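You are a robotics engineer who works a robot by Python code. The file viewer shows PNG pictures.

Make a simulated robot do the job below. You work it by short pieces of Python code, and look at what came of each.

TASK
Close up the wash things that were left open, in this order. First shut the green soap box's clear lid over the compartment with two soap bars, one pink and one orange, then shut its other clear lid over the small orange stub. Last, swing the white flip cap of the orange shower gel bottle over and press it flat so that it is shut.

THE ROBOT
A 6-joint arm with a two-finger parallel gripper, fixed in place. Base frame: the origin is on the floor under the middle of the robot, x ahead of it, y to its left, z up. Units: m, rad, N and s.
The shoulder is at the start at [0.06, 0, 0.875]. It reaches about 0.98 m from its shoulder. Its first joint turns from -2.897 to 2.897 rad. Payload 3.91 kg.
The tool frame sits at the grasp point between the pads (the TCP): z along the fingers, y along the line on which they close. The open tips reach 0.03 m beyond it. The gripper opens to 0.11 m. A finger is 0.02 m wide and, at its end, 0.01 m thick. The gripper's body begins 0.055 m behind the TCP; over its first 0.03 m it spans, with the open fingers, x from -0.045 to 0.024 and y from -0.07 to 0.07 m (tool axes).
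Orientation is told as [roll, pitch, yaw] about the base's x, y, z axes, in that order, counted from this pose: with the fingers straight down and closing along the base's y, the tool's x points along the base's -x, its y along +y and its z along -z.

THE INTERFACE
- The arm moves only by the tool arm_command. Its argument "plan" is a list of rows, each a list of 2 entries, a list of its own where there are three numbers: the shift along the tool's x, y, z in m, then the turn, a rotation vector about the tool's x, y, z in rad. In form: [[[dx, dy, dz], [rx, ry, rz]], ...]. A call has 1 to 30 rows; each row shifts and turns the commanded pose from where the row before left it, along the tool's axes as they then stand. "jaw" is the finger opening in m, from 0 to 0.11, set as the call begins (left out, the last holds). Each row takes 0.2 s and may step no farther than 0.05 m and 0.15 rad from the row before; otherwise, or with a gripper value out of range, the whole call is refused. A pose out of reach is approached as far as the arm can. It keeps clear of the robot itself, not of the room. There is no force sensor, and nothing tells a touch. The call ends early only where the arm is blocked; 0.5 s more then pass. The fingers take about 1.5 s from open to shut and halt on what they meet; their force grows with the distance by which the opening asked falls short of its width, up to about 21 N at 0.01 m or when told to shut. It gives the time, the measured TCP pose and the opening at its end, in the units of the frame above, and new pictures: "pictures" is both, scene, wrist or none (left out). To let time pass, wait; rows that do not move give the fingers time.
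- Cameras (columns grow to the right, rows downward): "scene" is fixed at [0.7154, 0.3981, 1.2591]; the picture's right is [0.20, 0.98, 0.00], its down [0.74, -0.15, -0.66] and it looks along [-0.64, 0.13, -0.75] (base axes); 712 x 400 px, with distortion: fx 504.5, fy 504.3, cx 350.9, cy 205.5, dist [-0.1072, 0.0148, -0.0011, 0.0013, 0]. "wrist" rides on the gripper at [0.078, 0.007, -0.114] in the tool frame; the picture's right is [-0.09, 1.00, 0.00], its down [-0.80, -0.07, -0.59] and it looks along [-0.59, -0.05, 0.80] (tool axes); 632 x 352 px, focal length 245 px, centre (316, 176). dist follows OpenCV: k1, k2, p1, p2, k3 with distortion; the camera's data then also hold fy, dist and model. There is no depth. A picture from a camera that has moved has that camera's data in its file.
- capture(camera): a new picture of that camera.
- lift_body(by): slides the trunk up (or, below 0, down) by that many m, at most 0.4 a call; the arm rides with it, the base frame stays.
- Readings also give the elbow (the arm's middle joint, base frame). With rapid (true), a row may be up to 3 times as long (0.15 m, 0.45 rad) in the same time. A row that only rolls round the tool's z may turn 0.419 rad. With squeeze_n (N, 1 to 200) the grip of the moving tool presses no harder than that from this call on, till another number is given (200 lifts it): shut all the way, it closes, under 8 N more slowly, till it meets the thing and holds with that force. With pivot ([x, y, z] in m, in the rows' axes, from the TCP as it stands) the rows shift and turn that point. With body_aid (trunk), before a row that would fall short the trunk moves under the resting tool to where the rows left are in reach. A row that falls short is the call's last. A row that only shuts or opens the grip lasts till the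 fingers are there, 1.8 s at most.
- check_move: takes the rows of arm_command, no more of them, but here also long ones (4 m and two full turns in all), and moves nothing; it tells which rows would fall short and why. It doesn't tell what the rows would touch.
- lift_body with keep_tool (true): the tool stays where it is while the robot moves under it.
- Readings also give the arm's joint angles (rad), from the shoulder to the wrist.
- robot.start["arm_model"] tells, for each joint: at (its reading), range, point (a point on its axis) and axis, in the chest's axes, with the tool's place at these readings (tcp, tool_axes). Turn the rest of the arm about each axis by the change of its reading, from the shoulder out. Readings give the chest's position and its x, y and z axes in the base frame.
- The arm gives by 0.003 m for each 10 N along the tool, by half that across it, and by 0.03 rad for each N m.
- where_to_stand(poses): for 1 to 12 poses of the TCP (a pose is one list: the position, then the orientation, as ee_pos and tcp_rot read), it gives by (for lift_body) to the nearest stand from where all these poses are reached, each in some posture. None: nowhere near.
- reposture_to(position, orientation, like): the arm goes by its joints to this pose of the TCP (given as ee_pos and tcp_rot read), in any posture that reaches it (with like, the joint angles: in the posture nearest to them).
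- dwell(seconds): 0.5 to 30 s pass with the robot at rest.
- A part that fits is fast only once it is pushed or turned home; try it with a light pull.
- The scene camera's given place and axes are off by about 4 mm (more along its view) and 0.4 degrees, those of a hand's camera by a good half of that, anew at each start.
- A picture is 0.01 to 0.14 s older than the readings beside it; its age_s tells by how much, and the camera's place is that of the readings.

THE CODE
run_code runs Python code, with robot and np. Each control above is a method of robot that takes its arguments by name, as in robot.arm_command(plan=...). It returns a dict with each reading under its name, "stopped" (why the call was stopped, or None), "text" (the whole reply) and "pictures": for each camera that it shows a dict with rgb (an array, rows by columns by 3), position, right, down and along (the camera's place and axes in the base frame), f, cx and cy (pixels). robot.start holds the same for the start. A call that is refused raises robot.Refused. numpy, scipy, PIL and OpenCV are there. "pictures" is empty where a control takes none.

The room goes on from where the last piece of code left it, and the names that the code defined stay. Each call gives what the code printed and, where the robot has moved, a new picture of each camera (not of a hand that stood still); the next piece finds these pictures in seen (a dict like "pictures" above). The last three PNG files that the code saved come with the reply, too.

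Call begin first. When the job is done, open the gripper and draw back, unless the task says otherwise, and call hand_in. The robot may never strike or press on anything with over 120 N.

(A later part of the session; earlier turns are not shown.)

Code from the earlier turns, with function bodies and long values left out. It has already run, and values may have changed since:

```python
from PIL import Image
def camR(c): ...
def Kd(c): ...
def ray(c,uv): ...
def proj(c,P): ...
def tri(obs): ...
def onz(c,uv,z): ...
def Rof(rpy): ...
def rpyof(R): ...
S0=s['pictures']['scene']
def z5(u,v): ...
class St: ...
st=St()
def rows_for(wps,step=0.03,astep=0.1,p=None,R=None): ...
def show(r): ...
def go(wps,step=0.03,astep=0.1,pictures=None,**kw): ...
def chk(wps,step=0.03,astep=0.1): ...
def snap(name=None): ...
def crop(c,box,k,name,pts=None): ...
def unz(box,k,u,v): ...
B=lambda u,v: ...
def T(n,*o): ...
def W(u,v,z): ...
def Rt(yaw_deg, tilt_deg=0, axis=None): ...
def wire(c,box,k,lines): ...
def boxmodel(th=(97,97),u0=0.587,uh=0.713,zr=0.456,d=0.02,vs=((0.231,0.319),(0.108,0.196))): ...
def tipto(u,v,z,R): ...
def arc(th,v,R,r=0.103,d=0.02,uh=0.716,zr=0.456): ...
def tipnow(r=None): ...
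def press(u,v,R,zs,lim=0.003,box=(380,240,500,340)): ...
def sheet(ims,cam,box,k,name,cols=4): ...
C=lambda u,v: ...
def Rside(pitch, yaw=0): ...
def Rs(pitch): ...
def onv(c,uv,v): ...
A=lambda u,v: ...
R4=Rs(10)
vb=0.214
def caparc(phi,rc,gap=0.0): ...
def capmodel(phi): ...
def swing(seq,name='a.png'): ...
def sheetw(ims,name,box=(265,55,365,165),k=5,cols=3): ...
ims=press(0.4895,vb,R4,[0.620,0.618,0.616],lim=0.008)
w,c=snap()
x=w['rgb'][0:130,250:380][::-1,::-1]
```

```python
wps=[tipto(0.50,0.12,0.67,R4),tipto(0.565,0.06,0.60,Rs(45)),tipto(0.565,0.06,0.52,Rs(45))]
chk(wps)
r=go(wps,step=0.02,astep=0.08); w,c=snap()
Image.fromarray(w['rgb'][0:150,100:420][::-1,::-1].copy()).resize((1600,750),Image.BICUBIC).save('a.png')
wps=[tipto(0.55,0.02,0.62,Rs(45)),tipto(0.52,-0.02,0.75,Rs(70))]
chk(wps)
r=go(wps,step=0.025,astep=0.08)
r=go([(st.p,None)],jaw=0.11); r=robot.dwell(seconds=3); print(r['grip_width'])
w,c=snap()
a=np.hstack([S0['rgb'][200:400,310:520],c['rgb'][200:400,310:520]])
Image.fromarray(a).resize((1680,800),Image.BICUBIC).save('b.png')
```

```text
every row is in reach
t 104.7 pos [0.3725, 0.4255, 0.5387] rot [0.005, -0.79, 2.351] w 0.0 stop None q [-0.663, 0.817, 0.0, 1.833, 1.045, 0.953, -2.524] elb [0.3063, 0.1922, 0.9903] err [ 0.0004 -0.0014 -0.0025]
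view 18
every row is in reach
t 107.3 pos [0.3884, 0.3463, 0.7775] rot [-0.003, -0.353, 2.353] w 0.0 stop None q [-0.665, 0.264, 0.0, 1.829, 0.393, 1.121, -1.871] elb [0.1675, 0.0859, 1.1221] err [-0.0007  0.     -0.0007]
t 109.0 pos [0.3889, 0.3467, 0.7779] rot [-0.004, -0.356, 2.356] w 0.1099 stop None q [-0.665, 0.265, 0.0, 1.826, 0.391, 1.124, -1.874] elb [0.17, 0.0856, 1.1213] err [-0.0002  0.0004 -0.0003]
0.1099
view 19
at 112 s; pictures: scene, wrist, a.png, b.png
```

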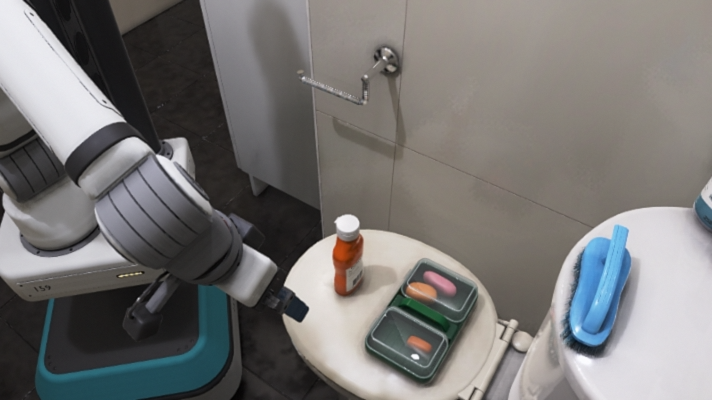

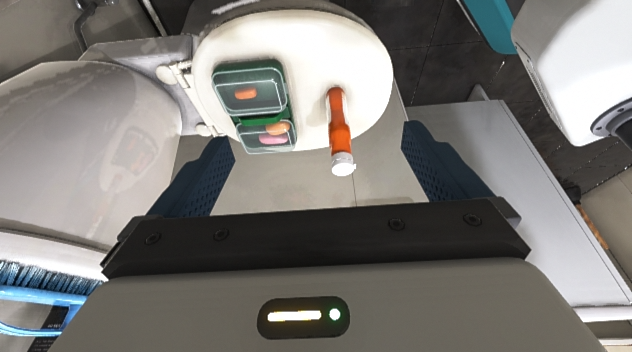

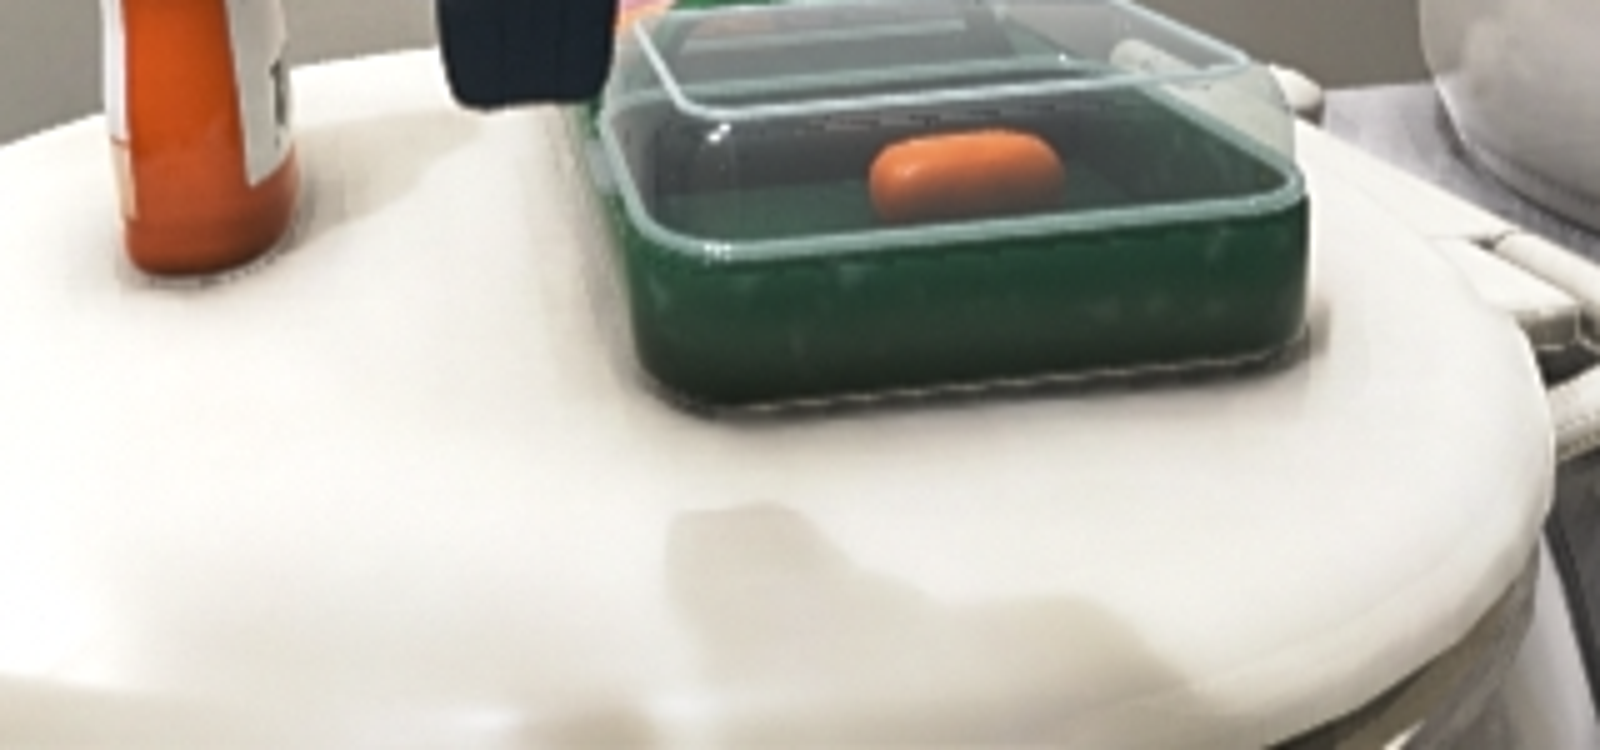

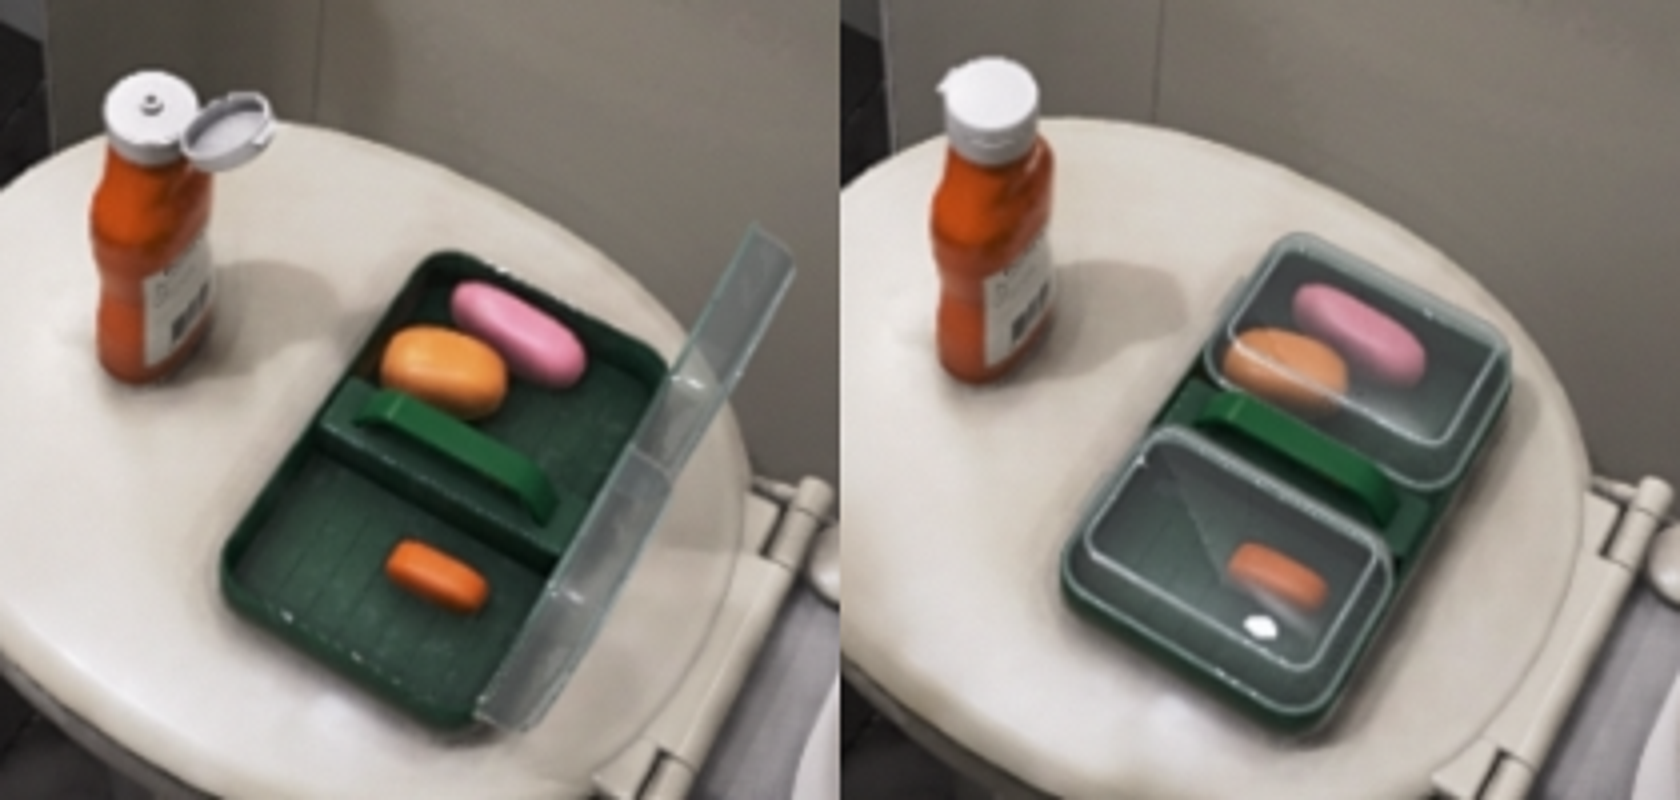

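Request:
hand_in()

```text
Handed in.
```

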